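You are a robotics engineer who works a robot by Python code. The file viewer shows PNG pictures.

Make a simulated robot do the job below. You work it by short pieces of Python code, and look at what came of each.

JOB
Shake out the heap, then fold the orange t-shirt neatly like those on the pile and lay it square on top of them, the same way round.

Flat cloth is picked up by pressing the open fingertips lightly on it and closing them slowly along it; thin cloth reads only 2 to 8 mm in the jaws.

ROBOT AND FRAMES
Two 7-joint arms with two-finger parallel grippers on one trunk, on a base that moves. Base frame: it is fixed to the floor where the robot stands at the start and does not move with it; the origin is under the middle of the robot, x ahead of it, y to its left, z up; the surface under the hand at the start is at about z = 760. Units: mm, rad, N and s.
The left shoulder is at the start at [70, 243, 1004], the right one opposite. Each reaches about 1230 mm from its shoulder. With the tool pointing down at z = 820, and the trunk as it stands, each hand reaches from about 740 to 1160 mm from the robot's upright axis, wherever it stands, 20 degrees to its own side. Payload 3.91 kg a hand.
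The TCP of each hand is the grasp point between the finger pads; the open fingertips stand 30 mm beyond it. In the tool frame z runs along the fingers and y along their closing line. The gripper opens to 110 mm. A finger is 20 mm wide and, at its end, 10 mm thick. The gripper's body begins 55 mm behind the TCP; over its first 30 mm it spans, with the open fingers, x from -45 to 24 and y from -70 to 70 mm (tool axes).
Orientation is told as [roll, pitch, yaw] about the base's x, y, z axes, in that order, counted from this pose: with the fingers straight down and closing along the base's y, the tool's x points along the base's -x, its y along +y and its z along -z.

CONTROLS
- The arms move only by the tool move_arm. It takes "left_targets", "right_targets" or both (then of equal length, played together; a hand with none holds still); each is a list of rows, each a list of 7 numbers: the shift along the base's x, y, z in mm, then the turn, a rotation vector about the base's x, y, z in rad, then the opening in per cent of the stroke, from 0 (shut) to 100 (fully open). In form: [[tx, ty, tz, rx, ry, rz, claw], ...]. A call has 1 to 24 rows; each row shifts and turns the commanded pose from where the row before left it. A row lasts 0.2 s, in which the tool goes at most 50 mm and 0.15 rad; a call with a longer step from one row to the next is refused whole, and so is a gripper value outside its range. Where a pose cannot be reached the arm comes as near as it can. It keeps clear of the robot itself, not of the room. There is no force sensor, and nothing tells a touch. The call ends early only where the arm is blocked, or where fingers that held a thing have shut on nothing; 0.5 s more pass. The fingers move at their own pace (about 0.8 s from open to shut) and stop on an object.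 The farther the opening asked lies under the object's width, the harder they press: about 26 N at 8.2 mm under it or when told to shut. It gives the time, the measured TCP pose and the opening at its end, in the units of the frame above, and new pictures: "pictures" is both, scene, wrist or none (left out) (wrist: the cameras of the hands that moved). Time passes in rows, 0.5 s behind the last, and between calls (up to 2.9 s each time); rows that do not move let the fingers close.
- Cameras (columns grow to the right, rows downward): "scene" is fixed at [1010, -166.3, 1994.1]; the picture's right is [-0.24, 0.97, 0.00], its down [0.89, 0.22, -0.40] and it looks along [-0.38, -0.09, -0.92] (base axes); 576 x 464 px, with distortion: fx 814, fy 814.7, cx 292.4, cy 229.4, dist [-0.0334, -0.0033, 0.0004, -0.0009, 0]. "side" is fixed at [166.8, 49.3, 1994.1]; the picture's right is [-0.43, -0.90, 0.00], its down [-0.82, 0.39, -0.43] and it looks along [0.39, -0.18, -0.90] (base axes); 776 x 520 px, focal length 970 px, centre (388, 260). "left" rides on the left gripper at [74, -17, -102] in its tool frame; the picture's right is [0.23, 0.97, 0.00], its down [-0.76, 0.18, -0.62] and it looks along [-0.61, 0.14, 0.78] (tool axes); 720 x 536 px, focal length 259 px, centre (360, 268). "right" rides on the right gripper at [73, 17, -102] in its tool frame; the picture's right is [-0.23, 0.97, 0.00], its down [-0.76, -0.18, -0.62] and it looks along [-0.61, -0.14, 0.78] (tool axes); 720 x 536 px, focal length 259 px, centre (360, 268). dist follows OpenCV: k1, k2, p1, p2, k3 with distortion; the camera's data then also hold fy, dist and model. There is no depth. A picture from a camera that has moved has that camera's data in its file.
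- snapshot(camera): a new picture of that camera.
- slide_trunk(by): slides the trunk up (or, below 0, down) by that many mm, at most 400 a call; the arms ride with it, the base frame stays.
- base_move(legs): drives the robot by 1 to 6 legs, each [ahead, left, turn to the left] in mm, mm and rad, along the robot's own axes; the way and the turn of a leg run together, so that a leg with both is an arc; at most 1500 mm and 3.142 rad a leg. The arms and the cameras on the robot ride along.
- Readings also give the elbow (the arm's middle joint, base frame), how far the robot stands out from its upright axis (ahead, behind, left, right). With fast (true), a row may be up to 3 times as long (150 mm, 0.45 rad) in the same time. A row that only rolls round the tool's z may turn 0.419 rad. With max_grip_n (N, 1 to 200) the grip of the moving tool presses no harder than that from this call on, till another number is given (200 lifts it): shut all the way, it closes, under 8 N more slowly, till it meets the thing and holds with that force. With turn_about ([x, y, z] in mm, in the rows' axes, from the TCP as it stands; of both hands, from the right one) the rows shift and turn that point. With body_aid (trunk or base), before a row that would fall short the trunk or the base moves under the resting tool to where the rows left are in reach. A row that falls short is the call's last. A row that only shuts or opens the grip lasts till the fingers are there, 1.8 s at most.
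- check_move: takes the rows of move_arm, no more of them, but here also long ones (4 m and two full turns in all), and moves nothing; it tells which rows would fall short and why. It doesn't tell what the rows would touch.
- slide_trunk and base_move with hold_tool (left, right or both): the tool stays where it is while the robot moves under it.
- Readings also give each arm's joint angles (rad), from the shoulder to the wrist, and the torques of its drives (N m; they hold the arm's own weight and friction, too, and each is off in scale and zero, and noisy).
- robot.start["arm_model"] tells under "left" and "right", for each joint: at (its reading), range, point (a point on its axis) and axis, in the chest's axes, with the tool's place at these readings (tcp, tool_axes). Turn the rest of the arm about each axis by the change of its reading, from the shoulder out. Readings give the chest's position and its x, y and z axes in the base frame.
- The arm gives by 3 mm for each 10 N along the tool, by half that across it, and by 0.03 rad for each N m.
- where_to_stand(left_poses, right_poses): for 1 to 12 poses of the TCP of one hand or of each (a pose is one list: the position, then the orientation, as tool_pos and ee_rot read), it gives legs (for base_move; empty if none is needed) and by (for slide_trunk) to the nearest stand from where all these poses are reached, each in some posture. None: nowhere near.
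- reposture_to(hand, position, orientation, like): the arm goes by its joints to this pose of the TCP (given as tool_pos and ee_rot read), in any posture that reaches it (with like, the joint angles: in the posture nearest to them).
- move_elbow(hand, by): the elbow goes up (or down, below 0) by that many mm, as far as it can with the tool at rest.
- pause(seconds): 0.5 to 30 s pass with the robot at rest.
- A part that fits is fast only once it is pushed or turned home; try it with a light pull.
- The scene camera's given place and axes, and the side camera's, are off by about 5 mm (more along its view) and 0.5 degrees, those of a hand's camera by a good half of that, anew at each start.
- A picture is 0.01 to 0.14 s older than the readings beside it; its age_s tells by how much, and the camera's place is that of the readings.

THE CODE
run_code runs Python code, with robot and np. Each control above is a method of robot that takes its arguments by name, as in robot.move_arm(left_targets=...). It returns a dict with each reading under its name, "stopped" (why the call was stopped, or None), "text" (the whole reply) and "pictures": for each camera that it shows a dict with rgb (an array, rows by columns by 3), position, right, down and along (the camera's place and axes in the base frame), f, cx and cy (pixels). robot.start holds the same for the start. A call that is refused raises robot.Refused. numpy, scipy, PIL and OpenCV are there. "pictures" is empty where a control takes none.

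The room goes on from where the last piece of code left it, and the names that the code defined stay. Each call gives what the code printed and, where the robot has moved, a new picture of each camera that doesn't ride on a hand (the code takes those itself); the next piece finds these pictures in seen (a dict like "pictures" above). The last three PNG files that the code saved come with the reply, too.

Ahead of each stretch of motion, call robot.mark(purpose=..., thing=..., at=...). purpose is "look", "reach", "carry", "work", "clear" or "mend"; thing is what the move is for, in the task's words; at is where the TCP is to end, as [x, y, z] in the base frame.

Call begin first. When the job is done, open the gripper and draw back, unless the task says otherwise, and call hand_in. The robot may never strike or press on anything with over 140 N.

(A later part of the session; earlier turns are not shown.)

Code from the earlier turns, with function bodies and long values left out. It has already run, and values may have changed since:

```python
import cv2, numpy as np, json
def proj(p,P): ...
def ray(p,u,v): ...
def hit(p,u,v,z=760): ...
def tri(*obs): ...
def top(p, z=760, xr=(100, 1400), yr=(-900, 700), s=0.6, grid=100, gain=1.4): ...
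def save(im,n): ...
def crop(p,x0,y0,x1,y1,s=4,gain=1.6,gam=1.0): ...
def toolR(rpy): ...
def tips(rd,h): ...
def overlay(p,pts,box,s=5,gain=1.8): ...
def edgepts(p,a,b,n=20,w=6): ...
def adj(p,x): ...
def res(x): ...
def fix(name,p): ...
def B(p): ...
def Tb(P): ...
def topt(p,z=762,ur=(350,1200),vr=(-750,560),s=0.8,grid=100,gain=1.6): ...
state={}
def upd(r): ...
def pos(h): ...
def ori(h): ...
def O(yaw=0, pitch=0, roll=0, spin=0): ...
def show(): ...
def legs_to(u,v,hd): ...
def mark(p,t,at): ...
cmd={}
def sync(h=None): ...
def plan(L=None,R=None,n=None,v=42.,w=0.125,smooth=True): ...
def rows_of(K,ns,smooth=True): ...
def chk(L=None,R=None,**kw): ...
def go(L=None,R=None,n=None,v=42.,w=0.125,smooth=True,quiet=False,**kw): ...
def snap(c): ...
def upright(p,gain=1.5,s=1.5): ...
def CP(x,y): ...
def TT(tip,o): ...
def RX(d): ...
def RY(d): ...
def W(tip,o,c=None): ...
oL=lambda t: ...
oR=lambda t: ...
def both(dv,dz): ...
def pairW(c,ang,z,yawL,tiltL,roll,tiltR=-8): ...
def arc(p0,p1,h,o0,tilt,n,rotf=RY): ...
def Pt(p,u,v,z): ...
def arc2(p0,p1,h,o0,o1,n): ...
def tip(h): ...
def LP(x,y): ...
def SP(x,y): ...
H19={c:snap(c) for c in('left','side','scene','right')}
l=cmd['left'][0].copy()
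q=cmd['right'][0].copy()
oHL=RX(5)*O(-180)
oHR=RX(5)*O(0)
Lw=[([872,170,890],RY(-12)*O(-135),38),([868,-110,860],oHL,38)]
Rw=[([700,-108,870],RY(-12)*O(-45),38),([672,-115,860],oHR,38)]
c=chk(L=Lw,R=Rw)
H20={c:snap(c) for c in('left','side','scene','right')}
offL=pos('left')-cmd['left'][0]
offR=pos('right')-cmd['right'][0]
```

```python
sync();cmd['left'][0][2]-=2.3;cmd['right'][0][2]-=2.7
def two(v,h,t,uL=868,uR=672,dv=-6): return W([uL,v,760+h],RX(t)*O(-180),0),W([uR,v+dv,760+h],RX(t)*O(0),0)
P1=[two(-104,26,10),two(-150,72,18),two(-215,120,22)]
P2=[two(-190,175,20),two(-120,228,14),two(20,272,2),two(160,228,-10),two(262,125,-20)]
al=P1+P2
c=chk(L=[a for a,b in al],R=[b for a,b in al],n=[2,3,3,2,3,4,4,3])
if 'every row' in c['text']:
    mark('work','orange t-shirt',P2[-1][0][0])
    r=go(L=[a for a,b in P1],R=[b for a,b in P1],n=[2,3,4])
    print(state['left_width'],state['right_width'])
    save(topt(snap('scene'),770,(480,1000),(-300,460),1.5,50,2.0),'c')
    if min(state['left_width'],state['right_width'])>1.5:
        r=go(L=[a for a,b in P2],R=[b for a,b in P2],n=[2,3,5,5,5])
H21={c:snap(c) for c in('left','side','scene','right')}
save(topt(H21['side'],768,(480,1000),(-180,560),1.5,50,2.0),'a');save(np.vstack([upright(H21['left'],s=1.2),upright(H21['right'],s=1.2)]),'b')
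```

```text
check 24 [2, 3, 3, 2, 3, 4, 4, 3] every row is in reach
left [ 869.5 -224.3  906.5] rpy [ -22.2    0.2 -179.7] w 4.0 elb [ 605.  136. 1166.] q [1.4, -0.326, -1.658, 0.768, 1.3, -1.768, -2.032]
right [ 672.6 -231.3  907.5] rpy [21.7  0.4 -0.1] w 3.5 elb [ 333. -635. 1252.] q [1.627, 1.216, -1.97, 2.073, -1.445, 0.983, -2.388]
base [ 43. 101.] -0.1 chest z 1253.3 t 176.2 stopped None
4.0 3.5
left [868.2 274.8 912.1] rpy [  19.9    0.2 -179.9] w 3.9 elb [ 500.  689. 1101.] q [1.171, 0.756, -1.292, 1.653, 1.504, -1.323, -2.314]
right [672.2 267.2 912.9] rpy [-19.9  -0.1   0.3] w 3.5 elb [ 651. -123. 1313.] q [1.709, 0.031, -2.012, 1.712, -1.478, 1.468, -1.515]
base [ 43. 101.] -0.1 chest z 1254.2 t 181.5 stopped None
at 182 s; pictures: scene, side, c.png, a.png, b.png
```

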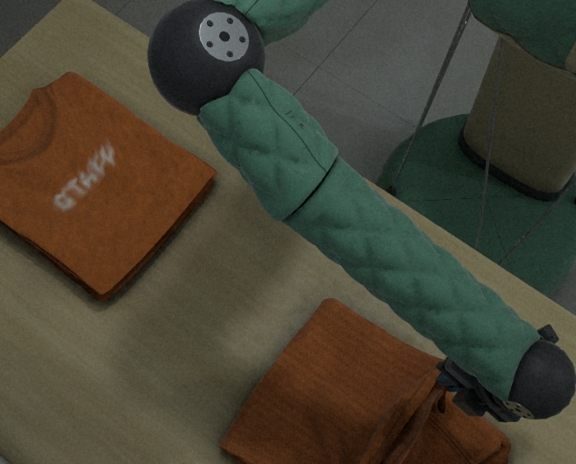

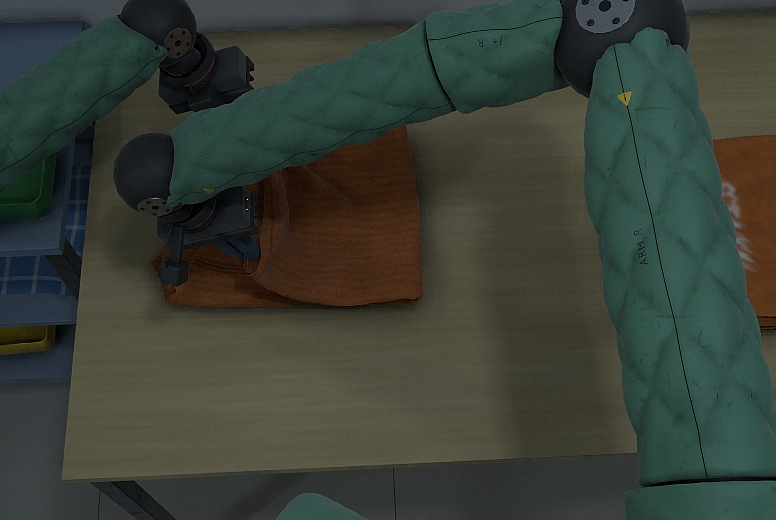

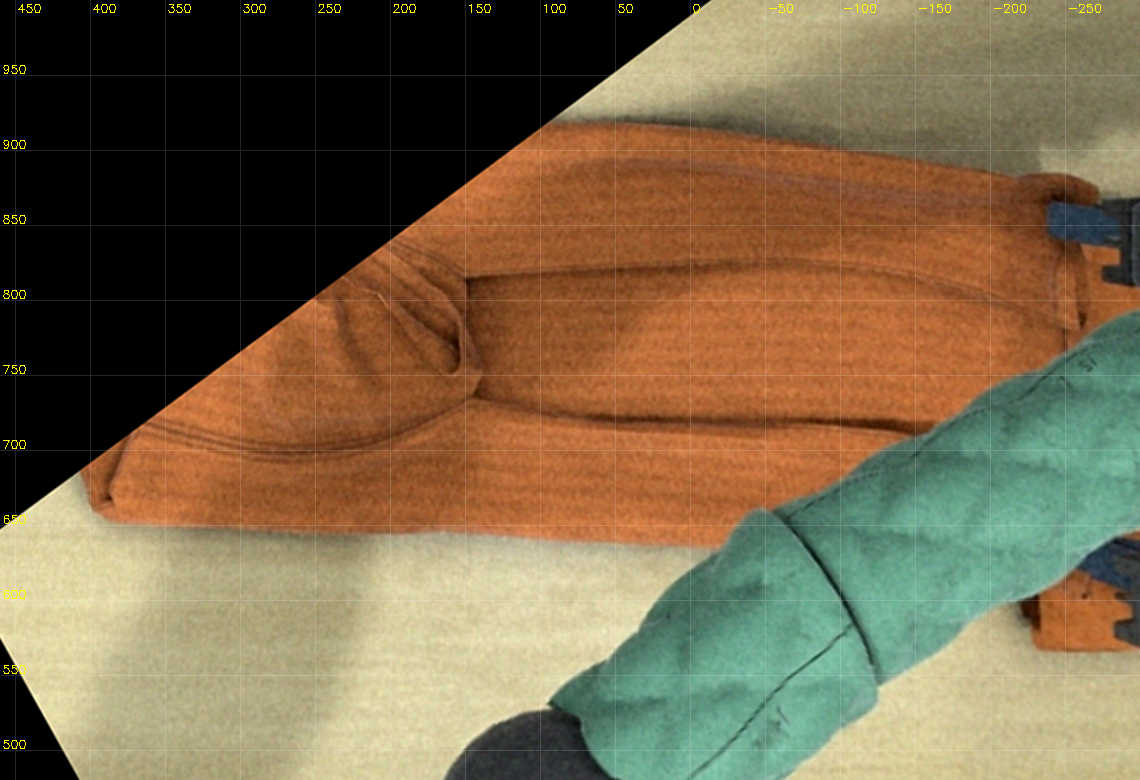

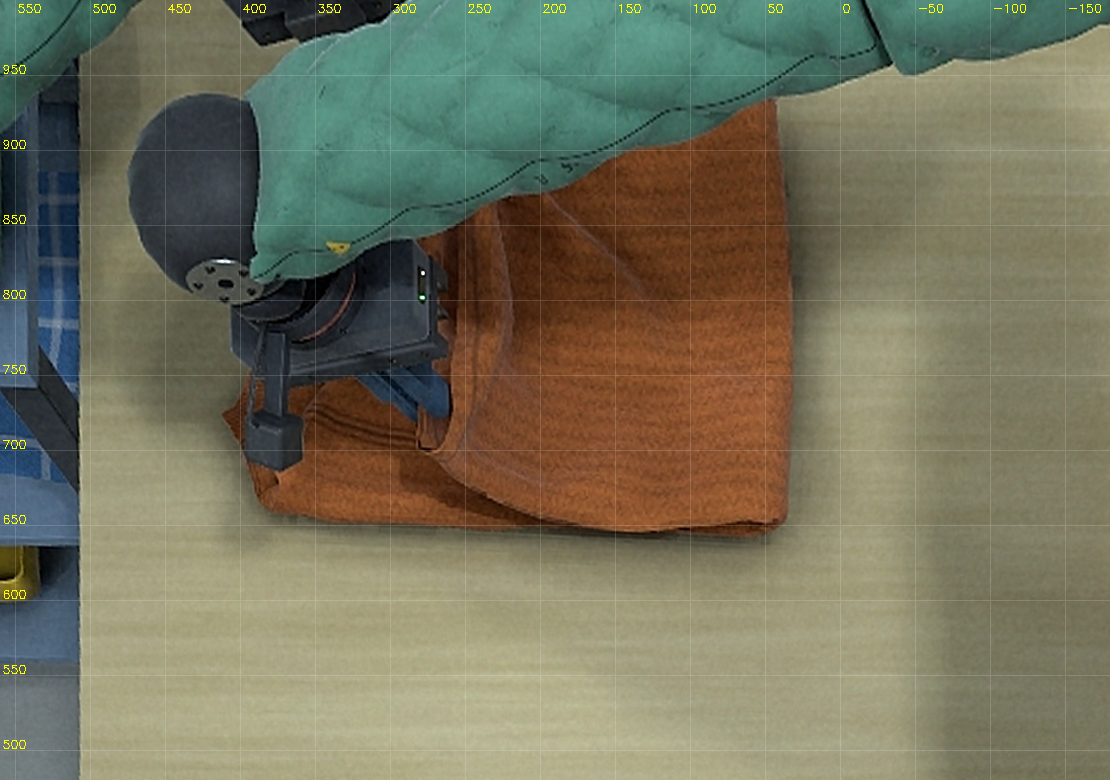

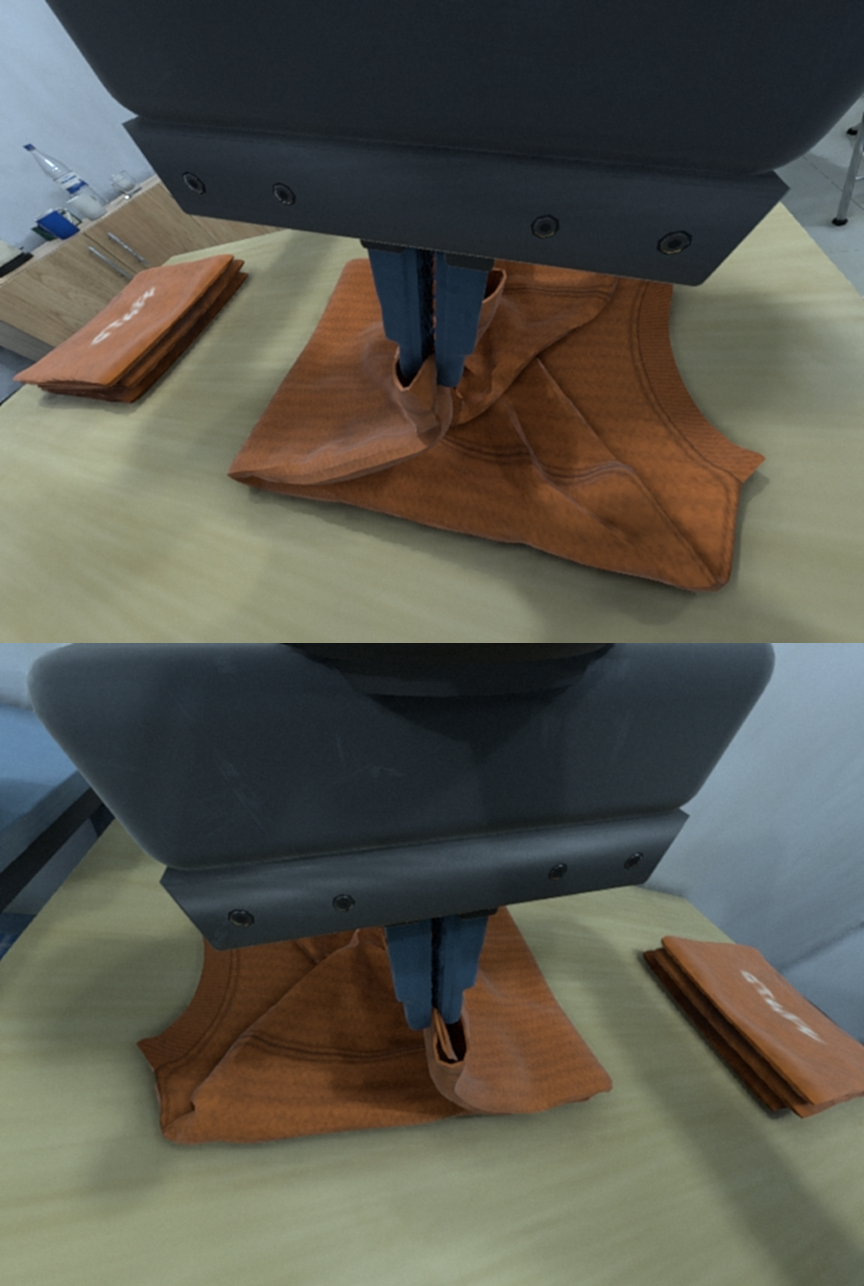

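```python
save(np.hstack([topt(H21['left'],767,(600,980),(0,450),1.6,25,1.8),topt(H21['right'],767,(600,980),(0,450),1.6,25,1.8)]),'a')
save(topt(H21['scene'],770,(600,980),(0,450),2,25,2.0),'b')
```

```text
at 182 s; pictures: a.png, b.png
```

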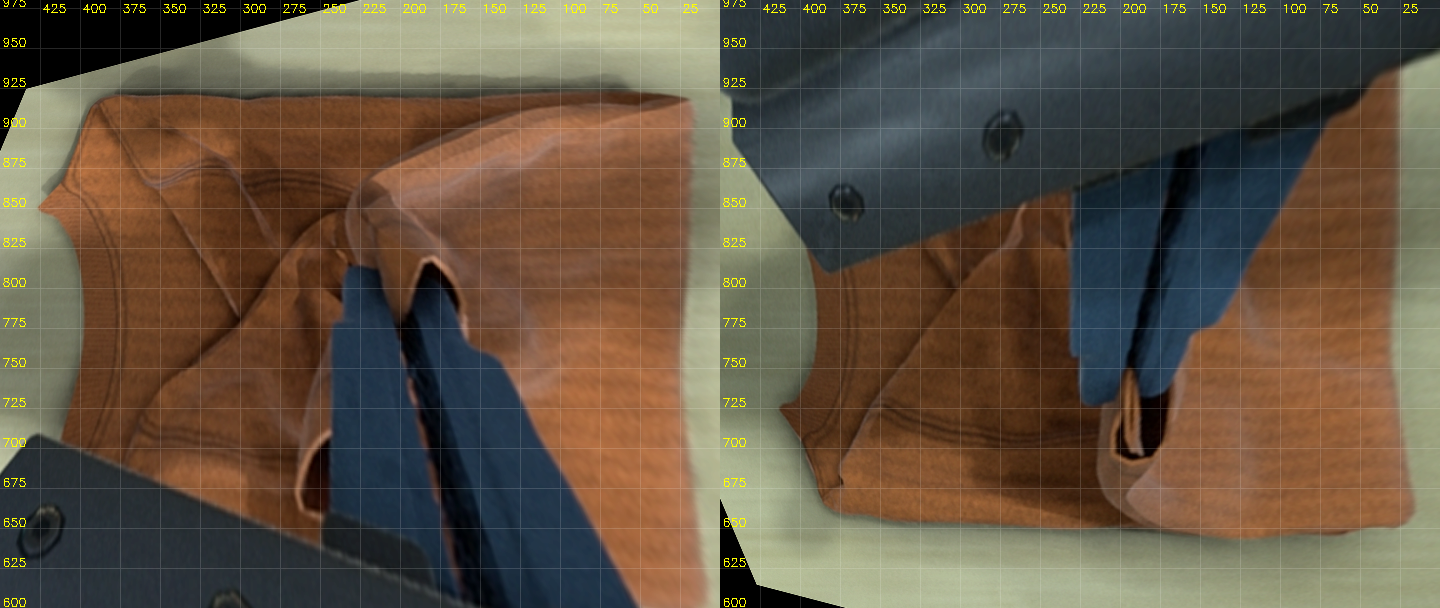

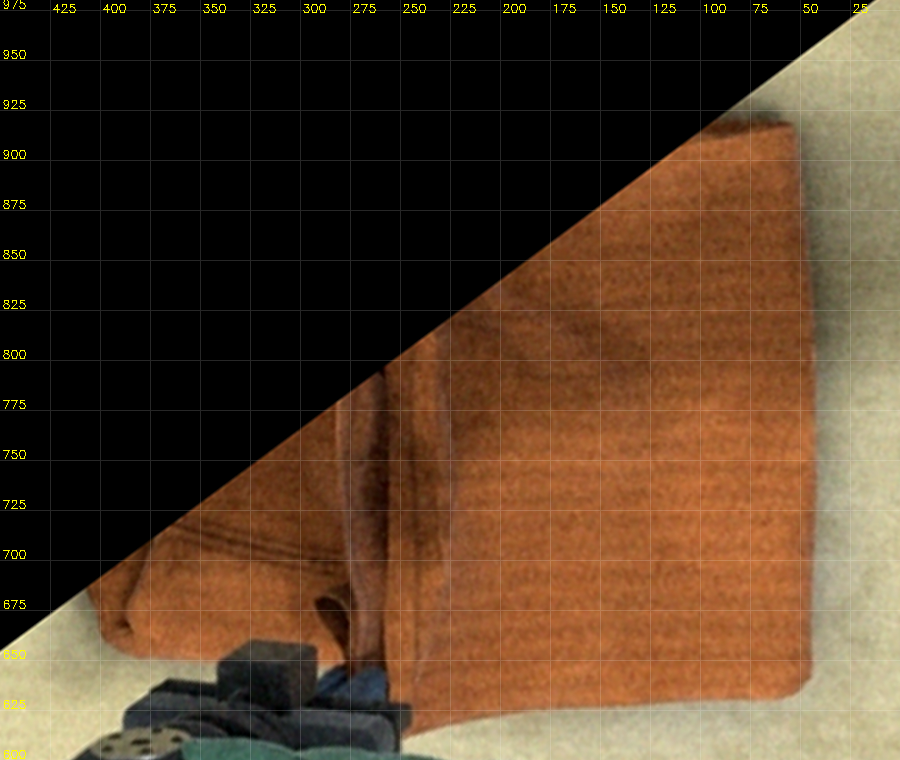

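```python
P3=[two(312,80,-25,880,684,-5),two(345,42,-28,886,690,-4),two(357,28,-28,887,691,-3)]
c=chk(L=[a for a,b in P3],R=[b for a,b in P3],n=[3,2,2])
if 'every row' in c['text']:
    mark('work','orange t-shirt',P3[-1][0][0])
    r=go(L=[a for a,b in P3],R=[b for a,b in P3],n=[3,2,2])
H22={c:snap(c) for c in('left','side','scene','right')}
save(topt(H22['side'],775,(550,1000),(-30,500),1.8,50,2.0),'a');save(np.vstack([upright(H22['left'],s=1.2),upright(H22['right'],s=1.2)]),'b')
save(topt(H22['scene'],775,(550,1000),(-30,500),1.8,50,2.0),'c')
```

```text
check 7 [3, 2, 2] every row is in reach
left [887.5 372.8 814.2] rpy [ 2.810e+01 -1.000e-01 -1.797e+02] w 4.0 elb [ 455.  718. 1061.] q [1.028, 0.824, -1.241, 1.489, 1.634, -1.185, -2.62]
right [691.2 368.8 814.1] rpy [-28.1   0.1  -0.2] w 3.5 elb [ 630.   14. 1227.] q [1.555, -0.232, -2.087, 1.333, -1.477, 1.555, -1.592]
base [ 43. 101.] -0.1 chest z 1252.5 t 184.3 stopped None
at 184 s; pictures: scene, side, a.png, b.png, c.png
```

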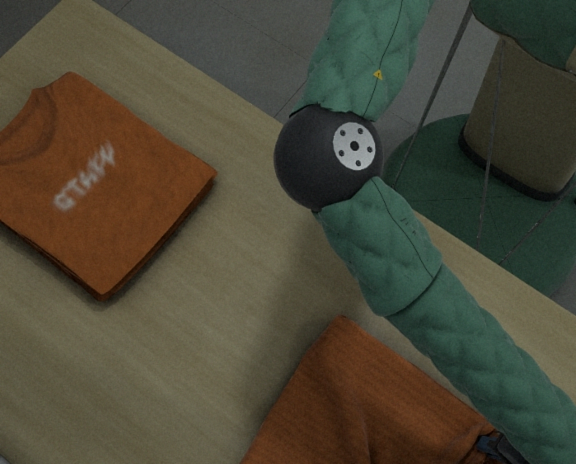

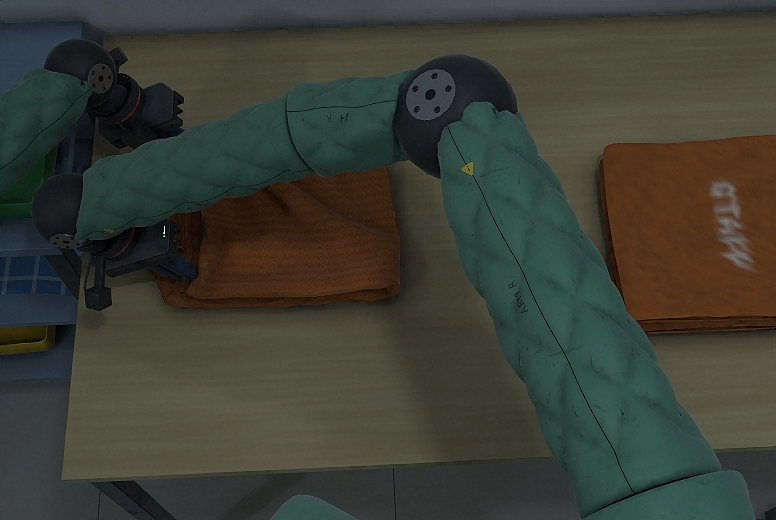

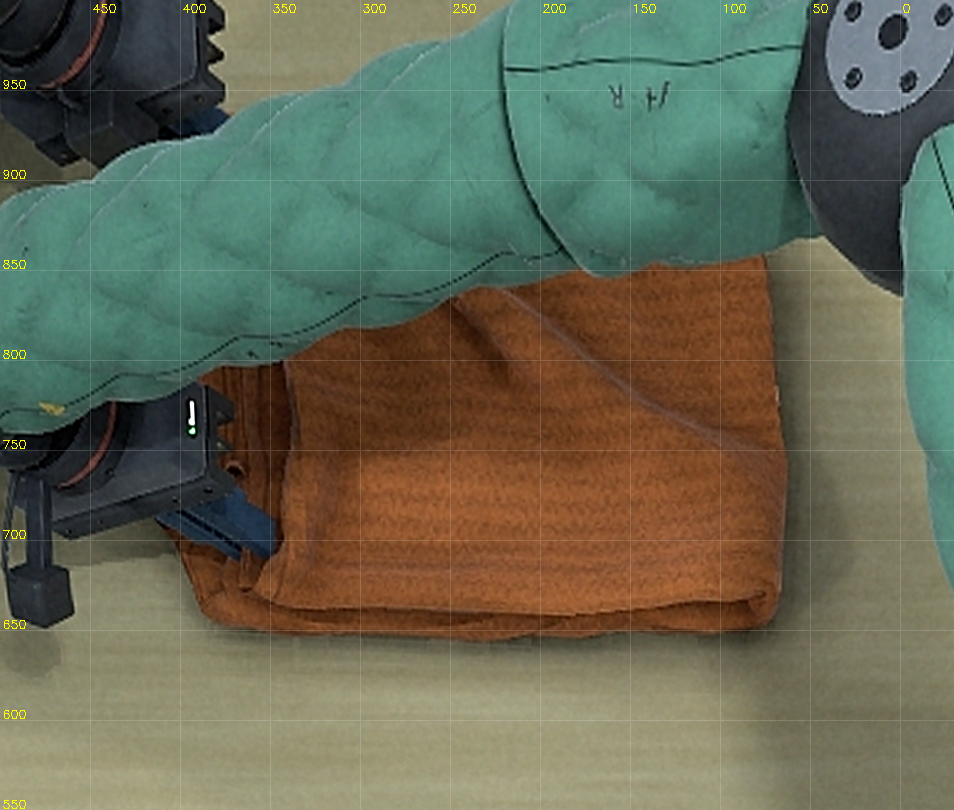

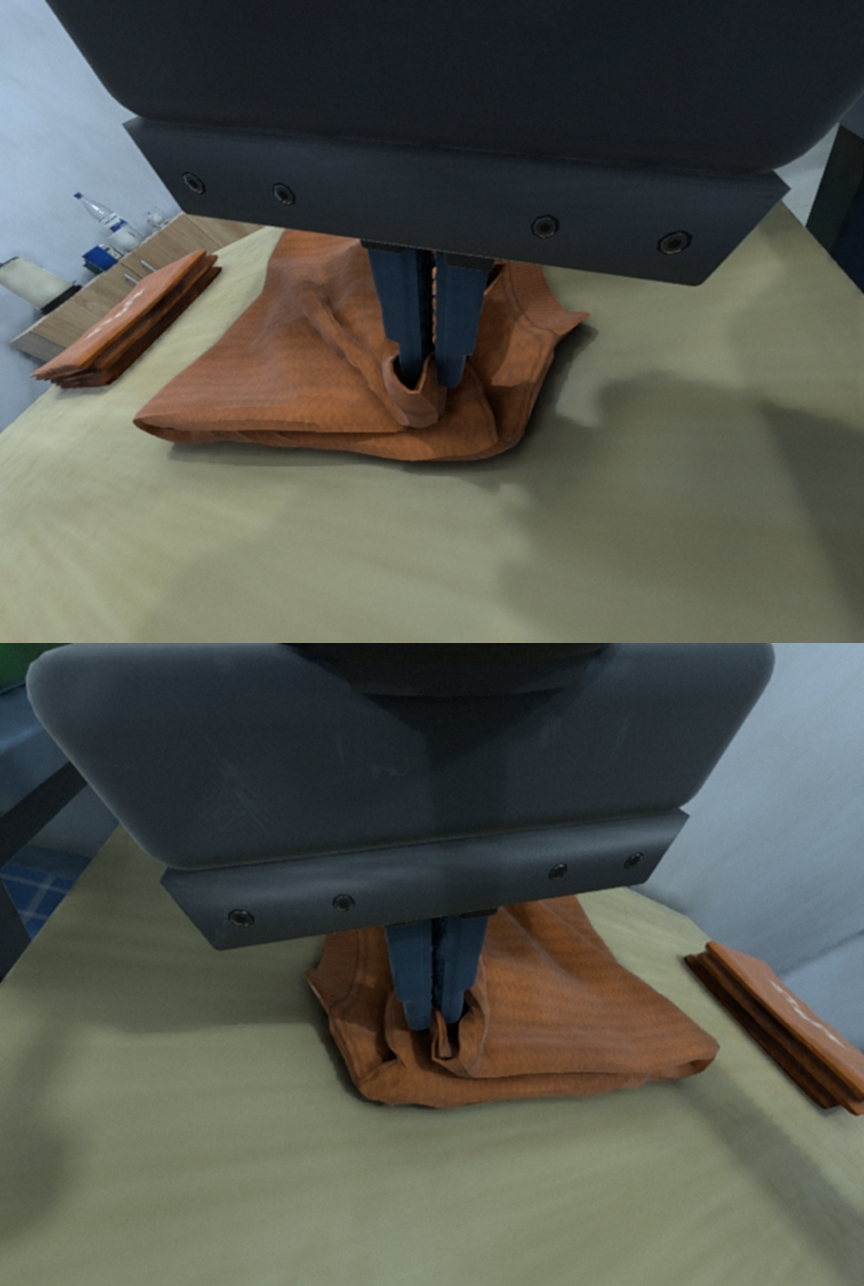

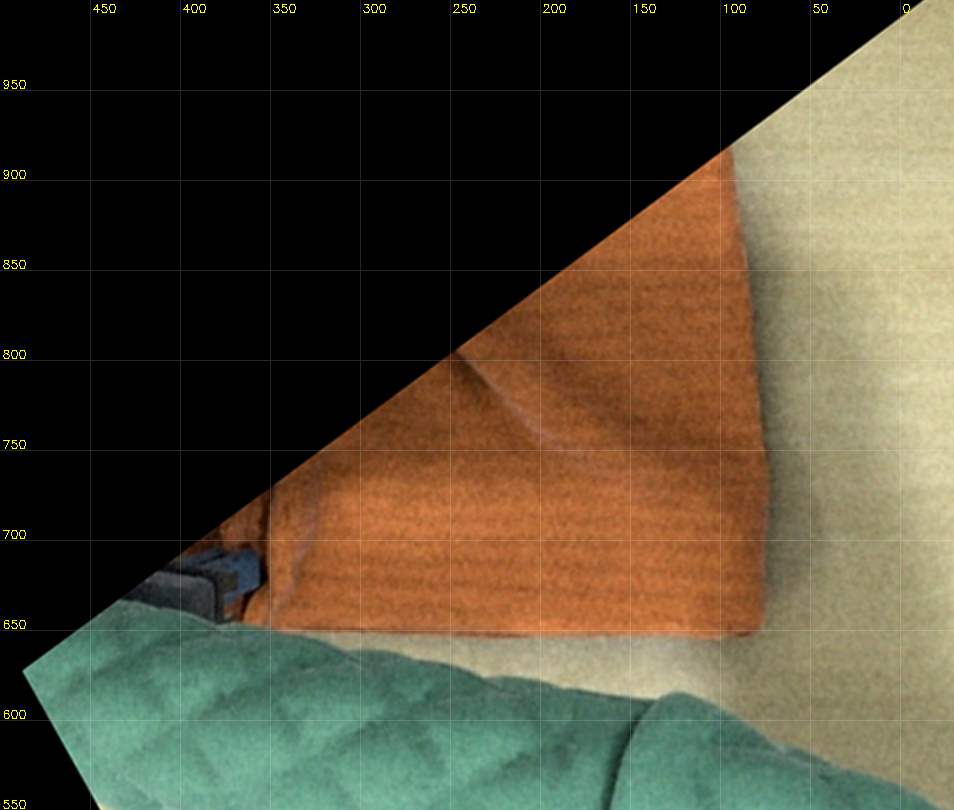

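```python
def two2(v,h,t,c,uL=887,uR=691,dv=-3): return W([uL,v,760+h],RX(t)*O(-180),c),W([uR,v+dv,760+h],RX(t)*O(0),c)
P=[two2(359,31,-27,20),two2(392,38,-20,32),two2(388,62,-9,46)]
mark('reach','orange t-shirt',P[-1][0][0])
r=go(L=[a for a,b in P],R=[b for a,b in P],n=[2,3,2],smooth=False)
H23={c:snap(c) for c in('left','side','scene','right')}
save(topt(H23['side'],775,(550,1000),(-30,500),1.8,50,2.0),'a');save(np.vstack([upright(H23['left'],s=1.4),upright(H23['right'],s=1.4)]),'b')
save(np.hstack([topt(H23['left'],772,(620,960),(280,450),3,25,1.8),topt(H23['right'],772,(620,960),(280,450),3,25,1.8)]),'c')
```

```text
left [888.  392.4 851.5] rpy [   9.1    0.2 -179.7] w 51.0 elb [ 476.  715. 1102.] q [1.154, 0.82, -1.34, 1.553, 1.4, -1.375, -2.442]
right [691.1 389.5 851.9] rpy [-9.3  0.2 -0.1] w 50.4 elb [ 646.  -44. 1243.] q [1.578, -0.117, -1.977, 1.47, -1.527, 1.323, -1.564]
base [ 43. 101.] -0.1 chest z 1254.0 t 187.0 stopped None
at 187 s; pictures: scene, side, a.png, b.png, c.png
```

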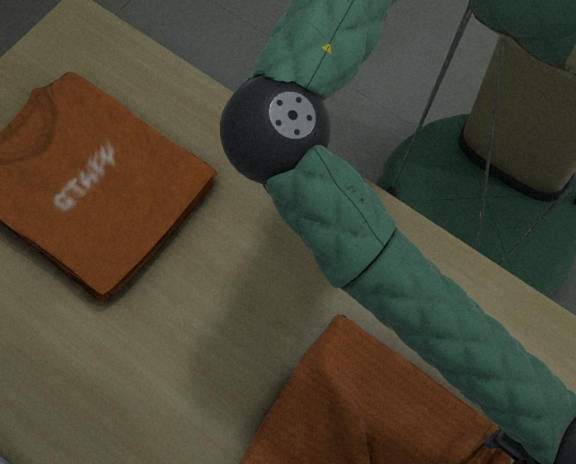

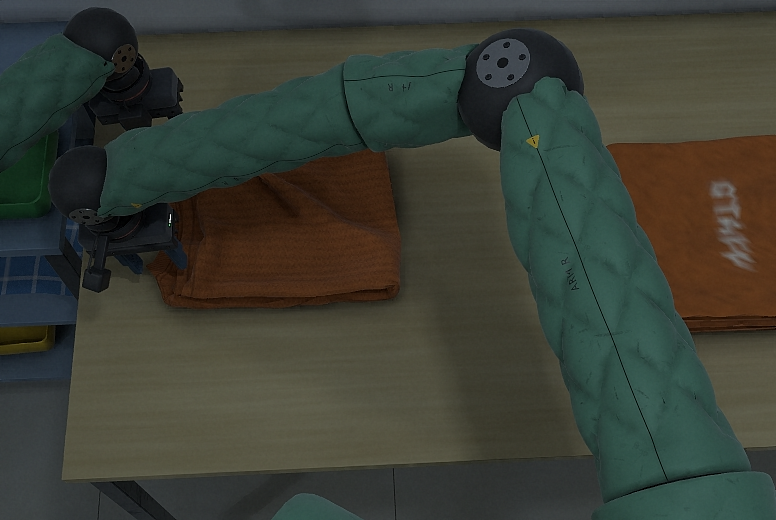

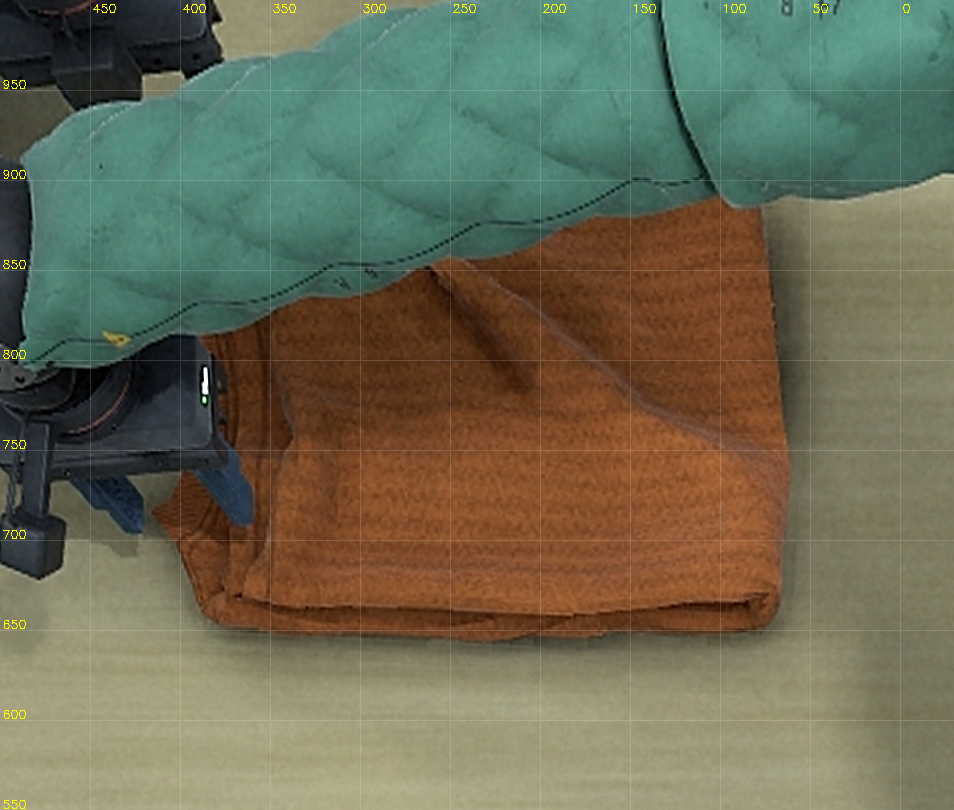

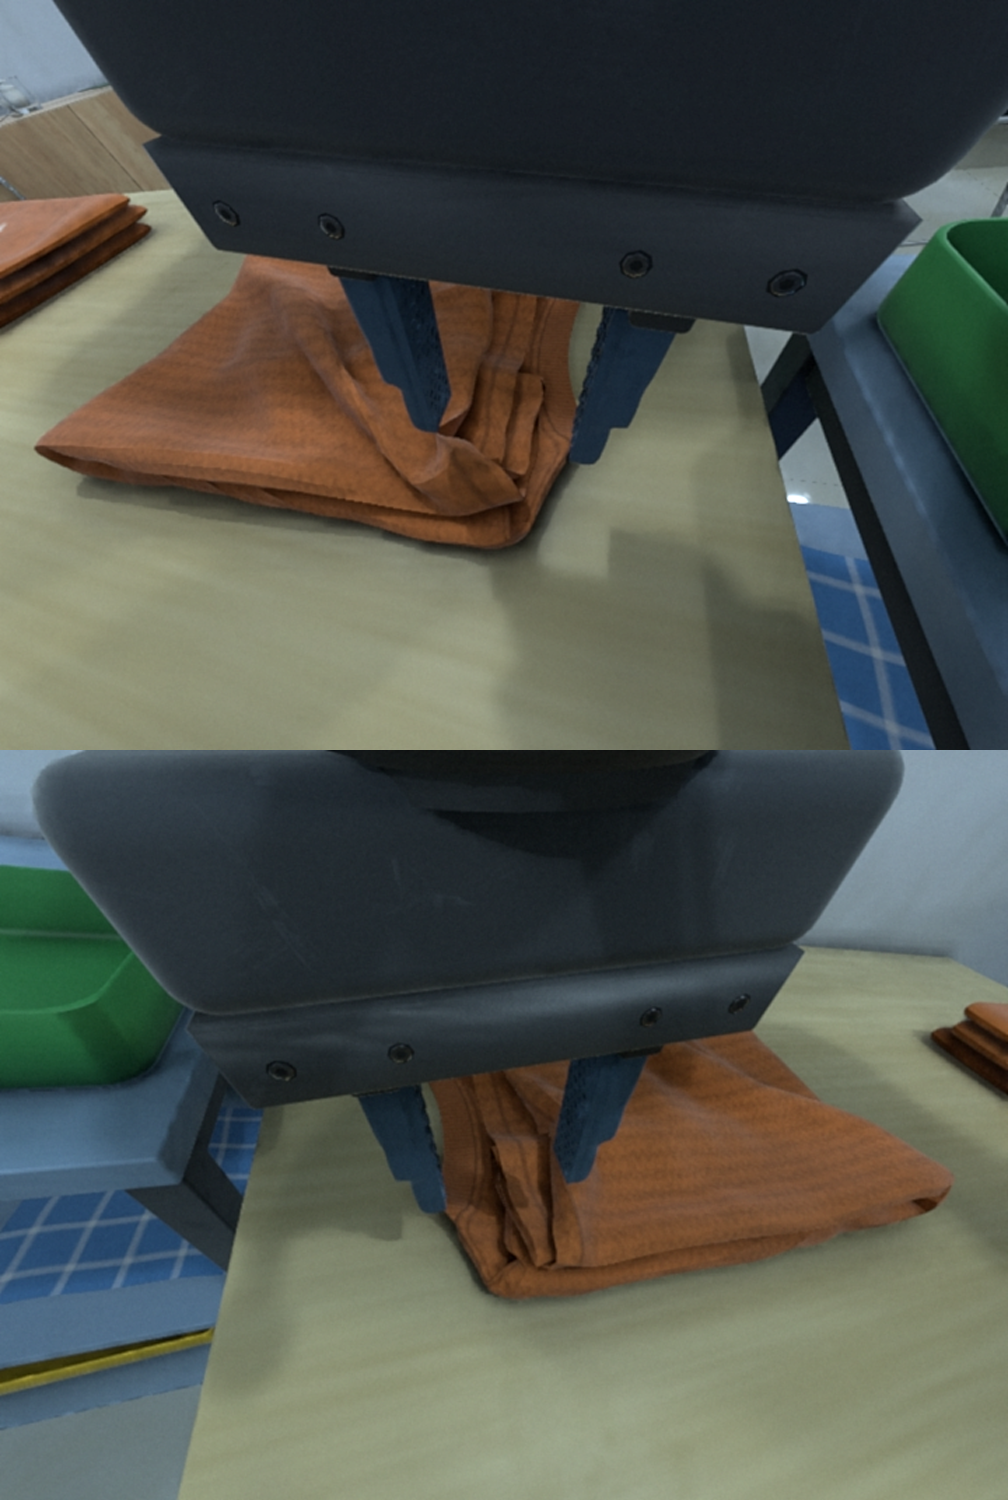

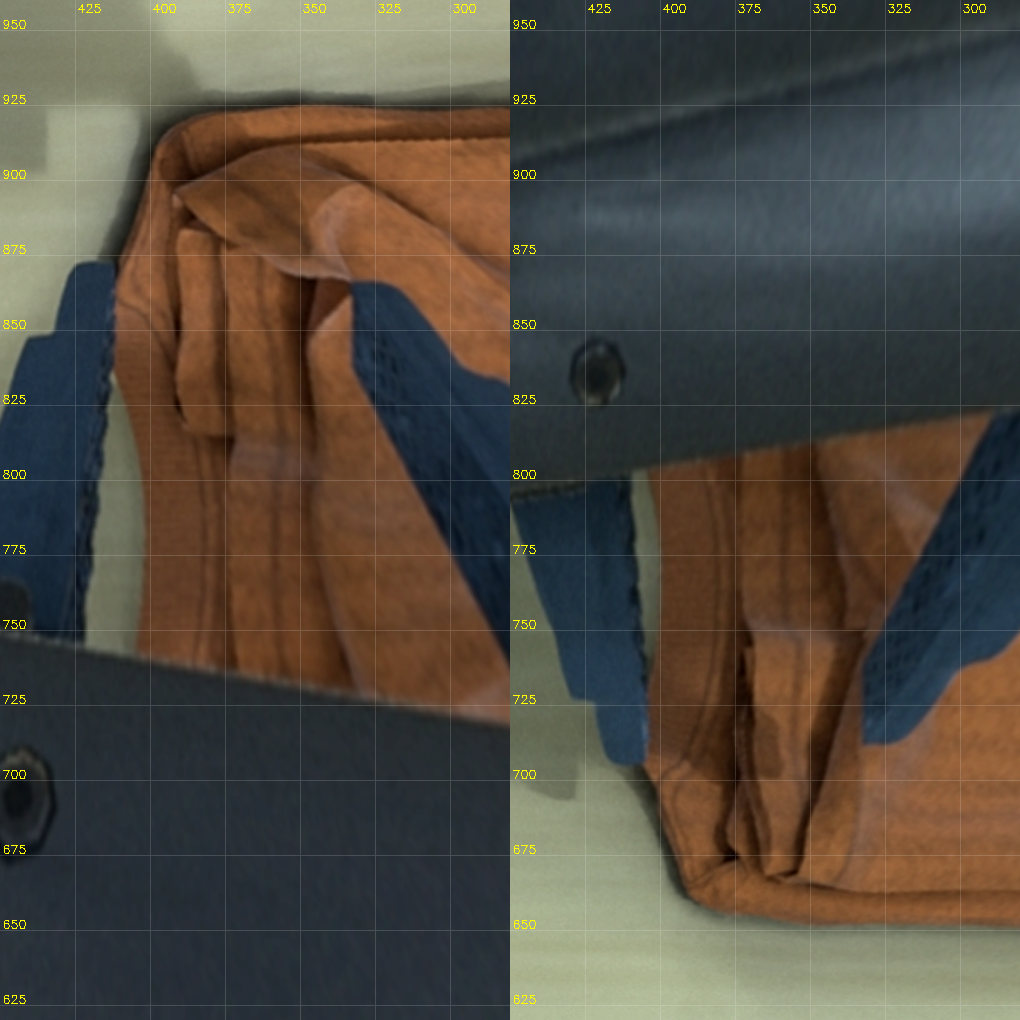

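```python
sync()
oL7=RX(-7)*O(-180);oR7=RX(-7)*O(0)
mark('reach','orange t-shirt',[895,386,793])
r=go(L=[W([895,383,790],oL7,51),W([895,382,764],oL7,51)],R=[W([678,377,790],oR7,51),W([678,376,764],oR7,51)],n=[2,2])
save(np.vstack([crop(snap('left'),180,120,540,330,3,2.0)[::-1,::-1],crop(snap('right'),180,120,540,330,3,2.0)[::-1,::-1]]),'a')
```

```text
left [894.8 385.7 795.1] rpy [  7.2  -0.2 179.7] w 55.9 elb [ 487.  696. 1083.] q [1.124, 0.771, -1.384, 1.48, 1.358, -1.332, -2.464]
right [678.1 380.1 795. ] rpy [-7.  -0.1  0. ] w 56.4 elb [ 644.  -51. 1208.] q [1.513, -0.103, -2.021, 1.48, -1.599, 1.243, -1.536]
base [ 43. 101.] -0.1 chest z 1254.1 t 188.3 stopped None
at 188 s; pictures: scene, side, a.png
```

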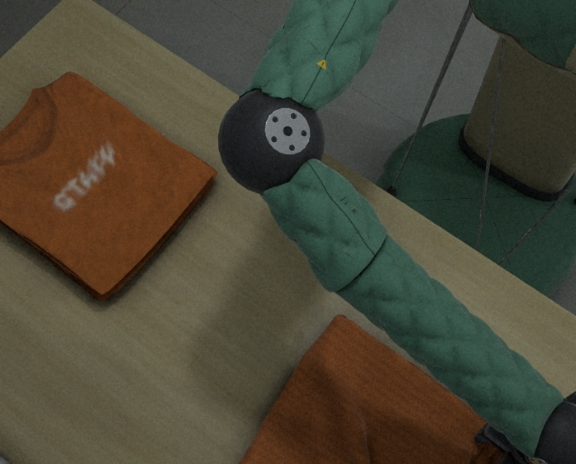

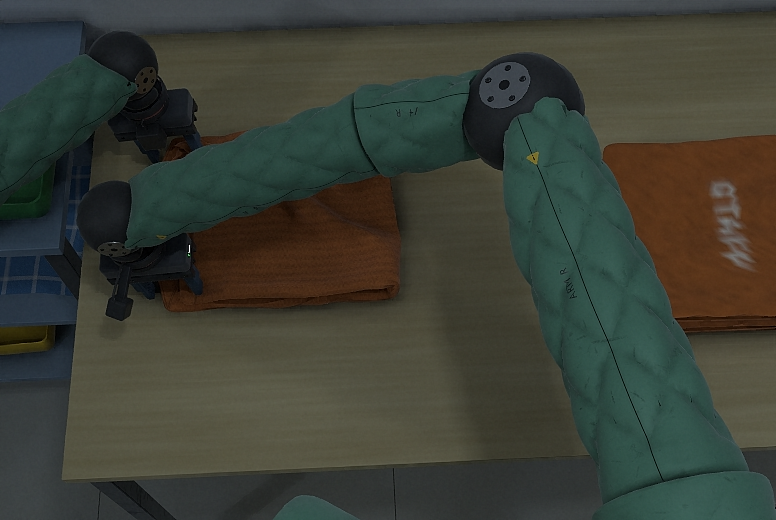

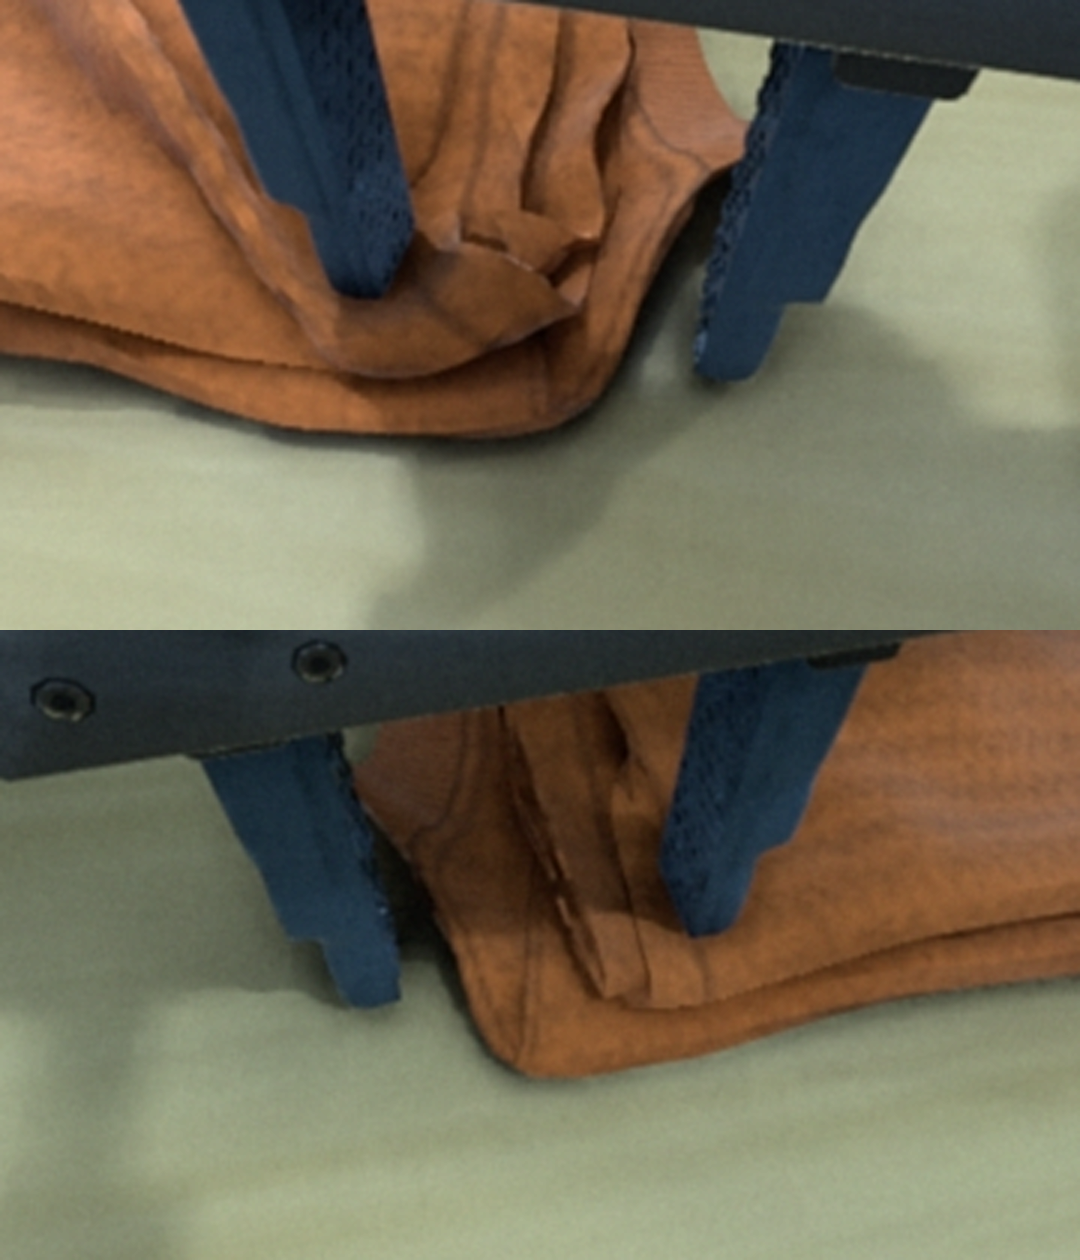

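```python
mark('work','orange t-shirt',[895,365,793])
r=go(L=[W([895,361,763.5],oL7,0),(None,None,0)],R=[W([678,355,763.5],oR7,0),(None,None,0)],n=[7,1],smooth=False)
save(np.vstack([crop(snap('left'),180,120,540,330,3,2.0)[::-1,::-1],crop(snap('right'),180,120,540,330,3,2.0)[::-1,::-1]]),'a')
```

```text
left [895.2 365.6 797.1] rpy [ 6.800e+00 -1.000e-01  1.798e+02] w 7.8 elb [ 496.  685. 1080.] q [1.127, 0.747, -1.386, 1.482, 1.344, -1.34, -2.433]
right [678.4 360.2 797.1] rpy [-6.9  0.   0.1] w 8.5 elb [ 648.  -70. 1212.] q [1.522, -0.068, -2.025, 1.518, -1.606, 1.237, -1.536]
base [ 43. 101.] -0.1 chest z 1253.9 t 190.1 stopped None
at 190 s; pictures: scene, side, a.png
```

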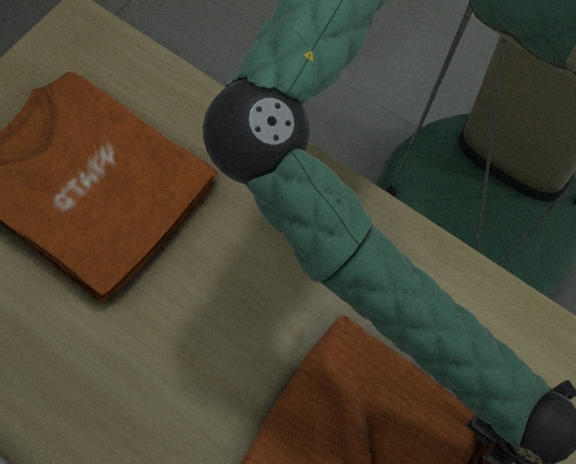

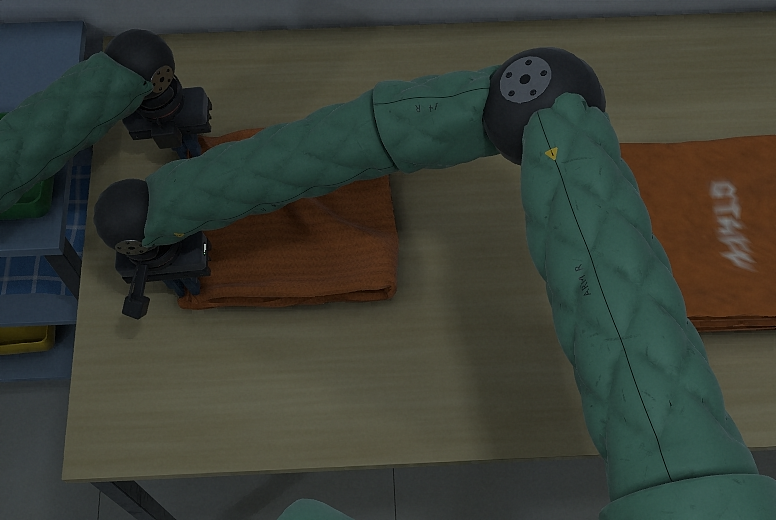

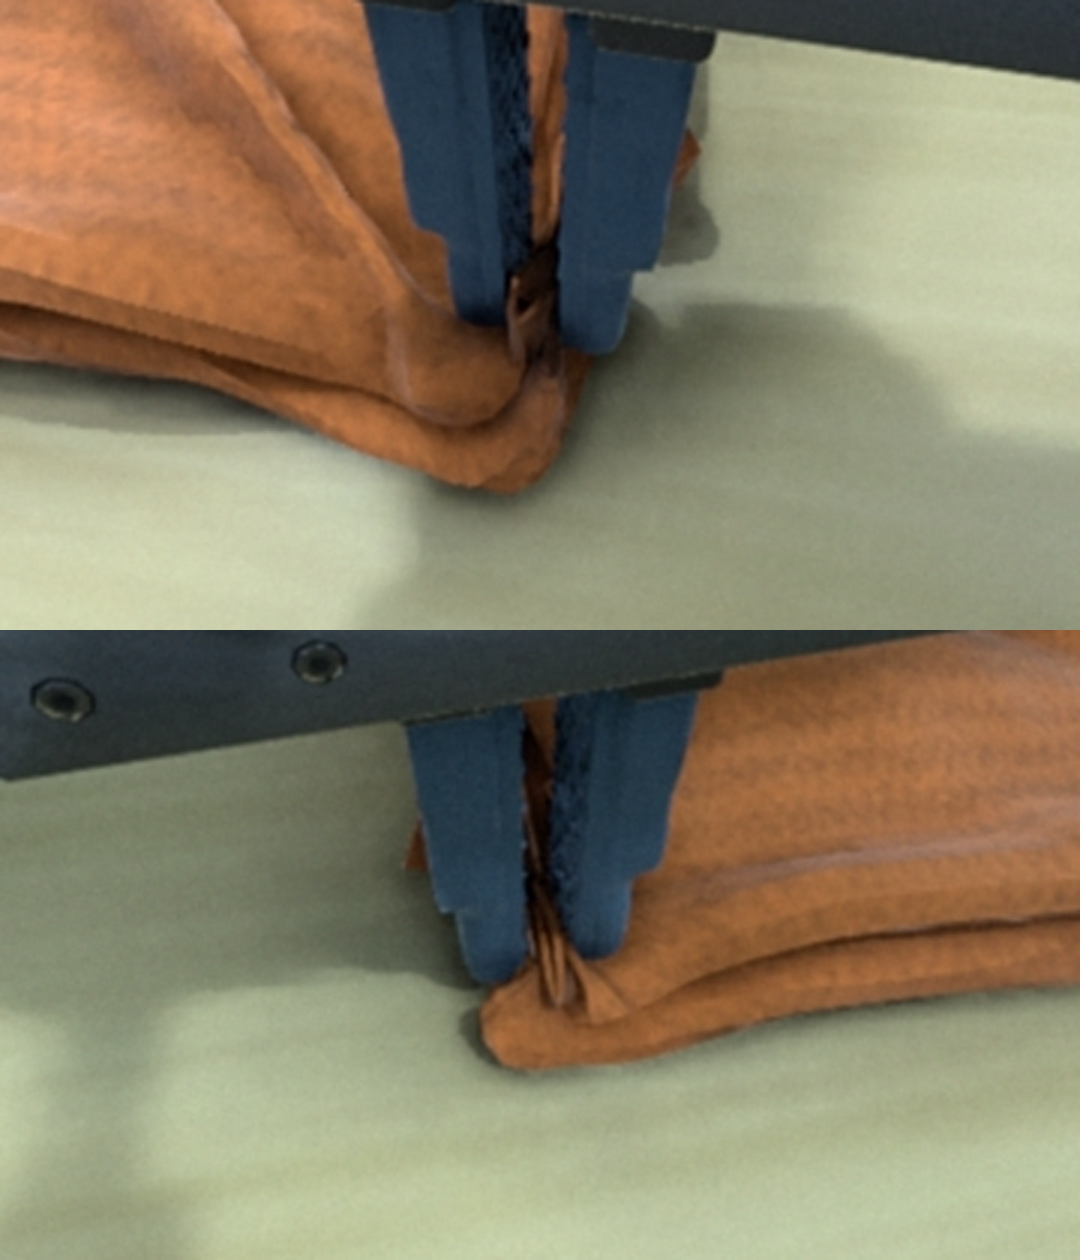

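```python
sync();cmd['left'][0][2]-=3.0;cmd['right'][0][2]-=3.0
def two3(v,h,t,c=0,du=0,dv=-6): return W([895+du,v,760+h],RX(t)*O(-180),c),W([678+du,v+dv,760+h],RX(t)*O(0),c)
P=[two3(358,35,-12),two3(342,85,-15)]
mark('carry','orange t-shirt',[829,-520,865])
r=go(L=[a for a,b in P],R=[b for a,b in P],n=[2,2])
save(np.vstack([crop(snap('left'),180,40,540,330,2.6,2.0)[::-1,::-1],crop(snap('right'),180,40,540,330,2.6,2.0)[::-1,::-1]]),'a')
```

```text
left [894.1 350.3 871.1] rpy [1.500e+01 1.000e-01 1.798e+02] w 6.5 elb [ 489.  702. 1099.] q [1.157, 0.787, -1.311, 1.552, 1.471, -1.347, -2.438]
right [677.3 343.1 871.8] rpy [-15.2  -0.2   0.2] w 6.8 elb [ 649.  -69. 1268.] q [1.627, -0.072, -1.995, 1.571, -1.511, 1.405, -1.525]
base [ 43. 101.] -0.1 chest z 1252.7 t 192.3 stopped None
at 193 s; pictures: scene, side, a.png
```

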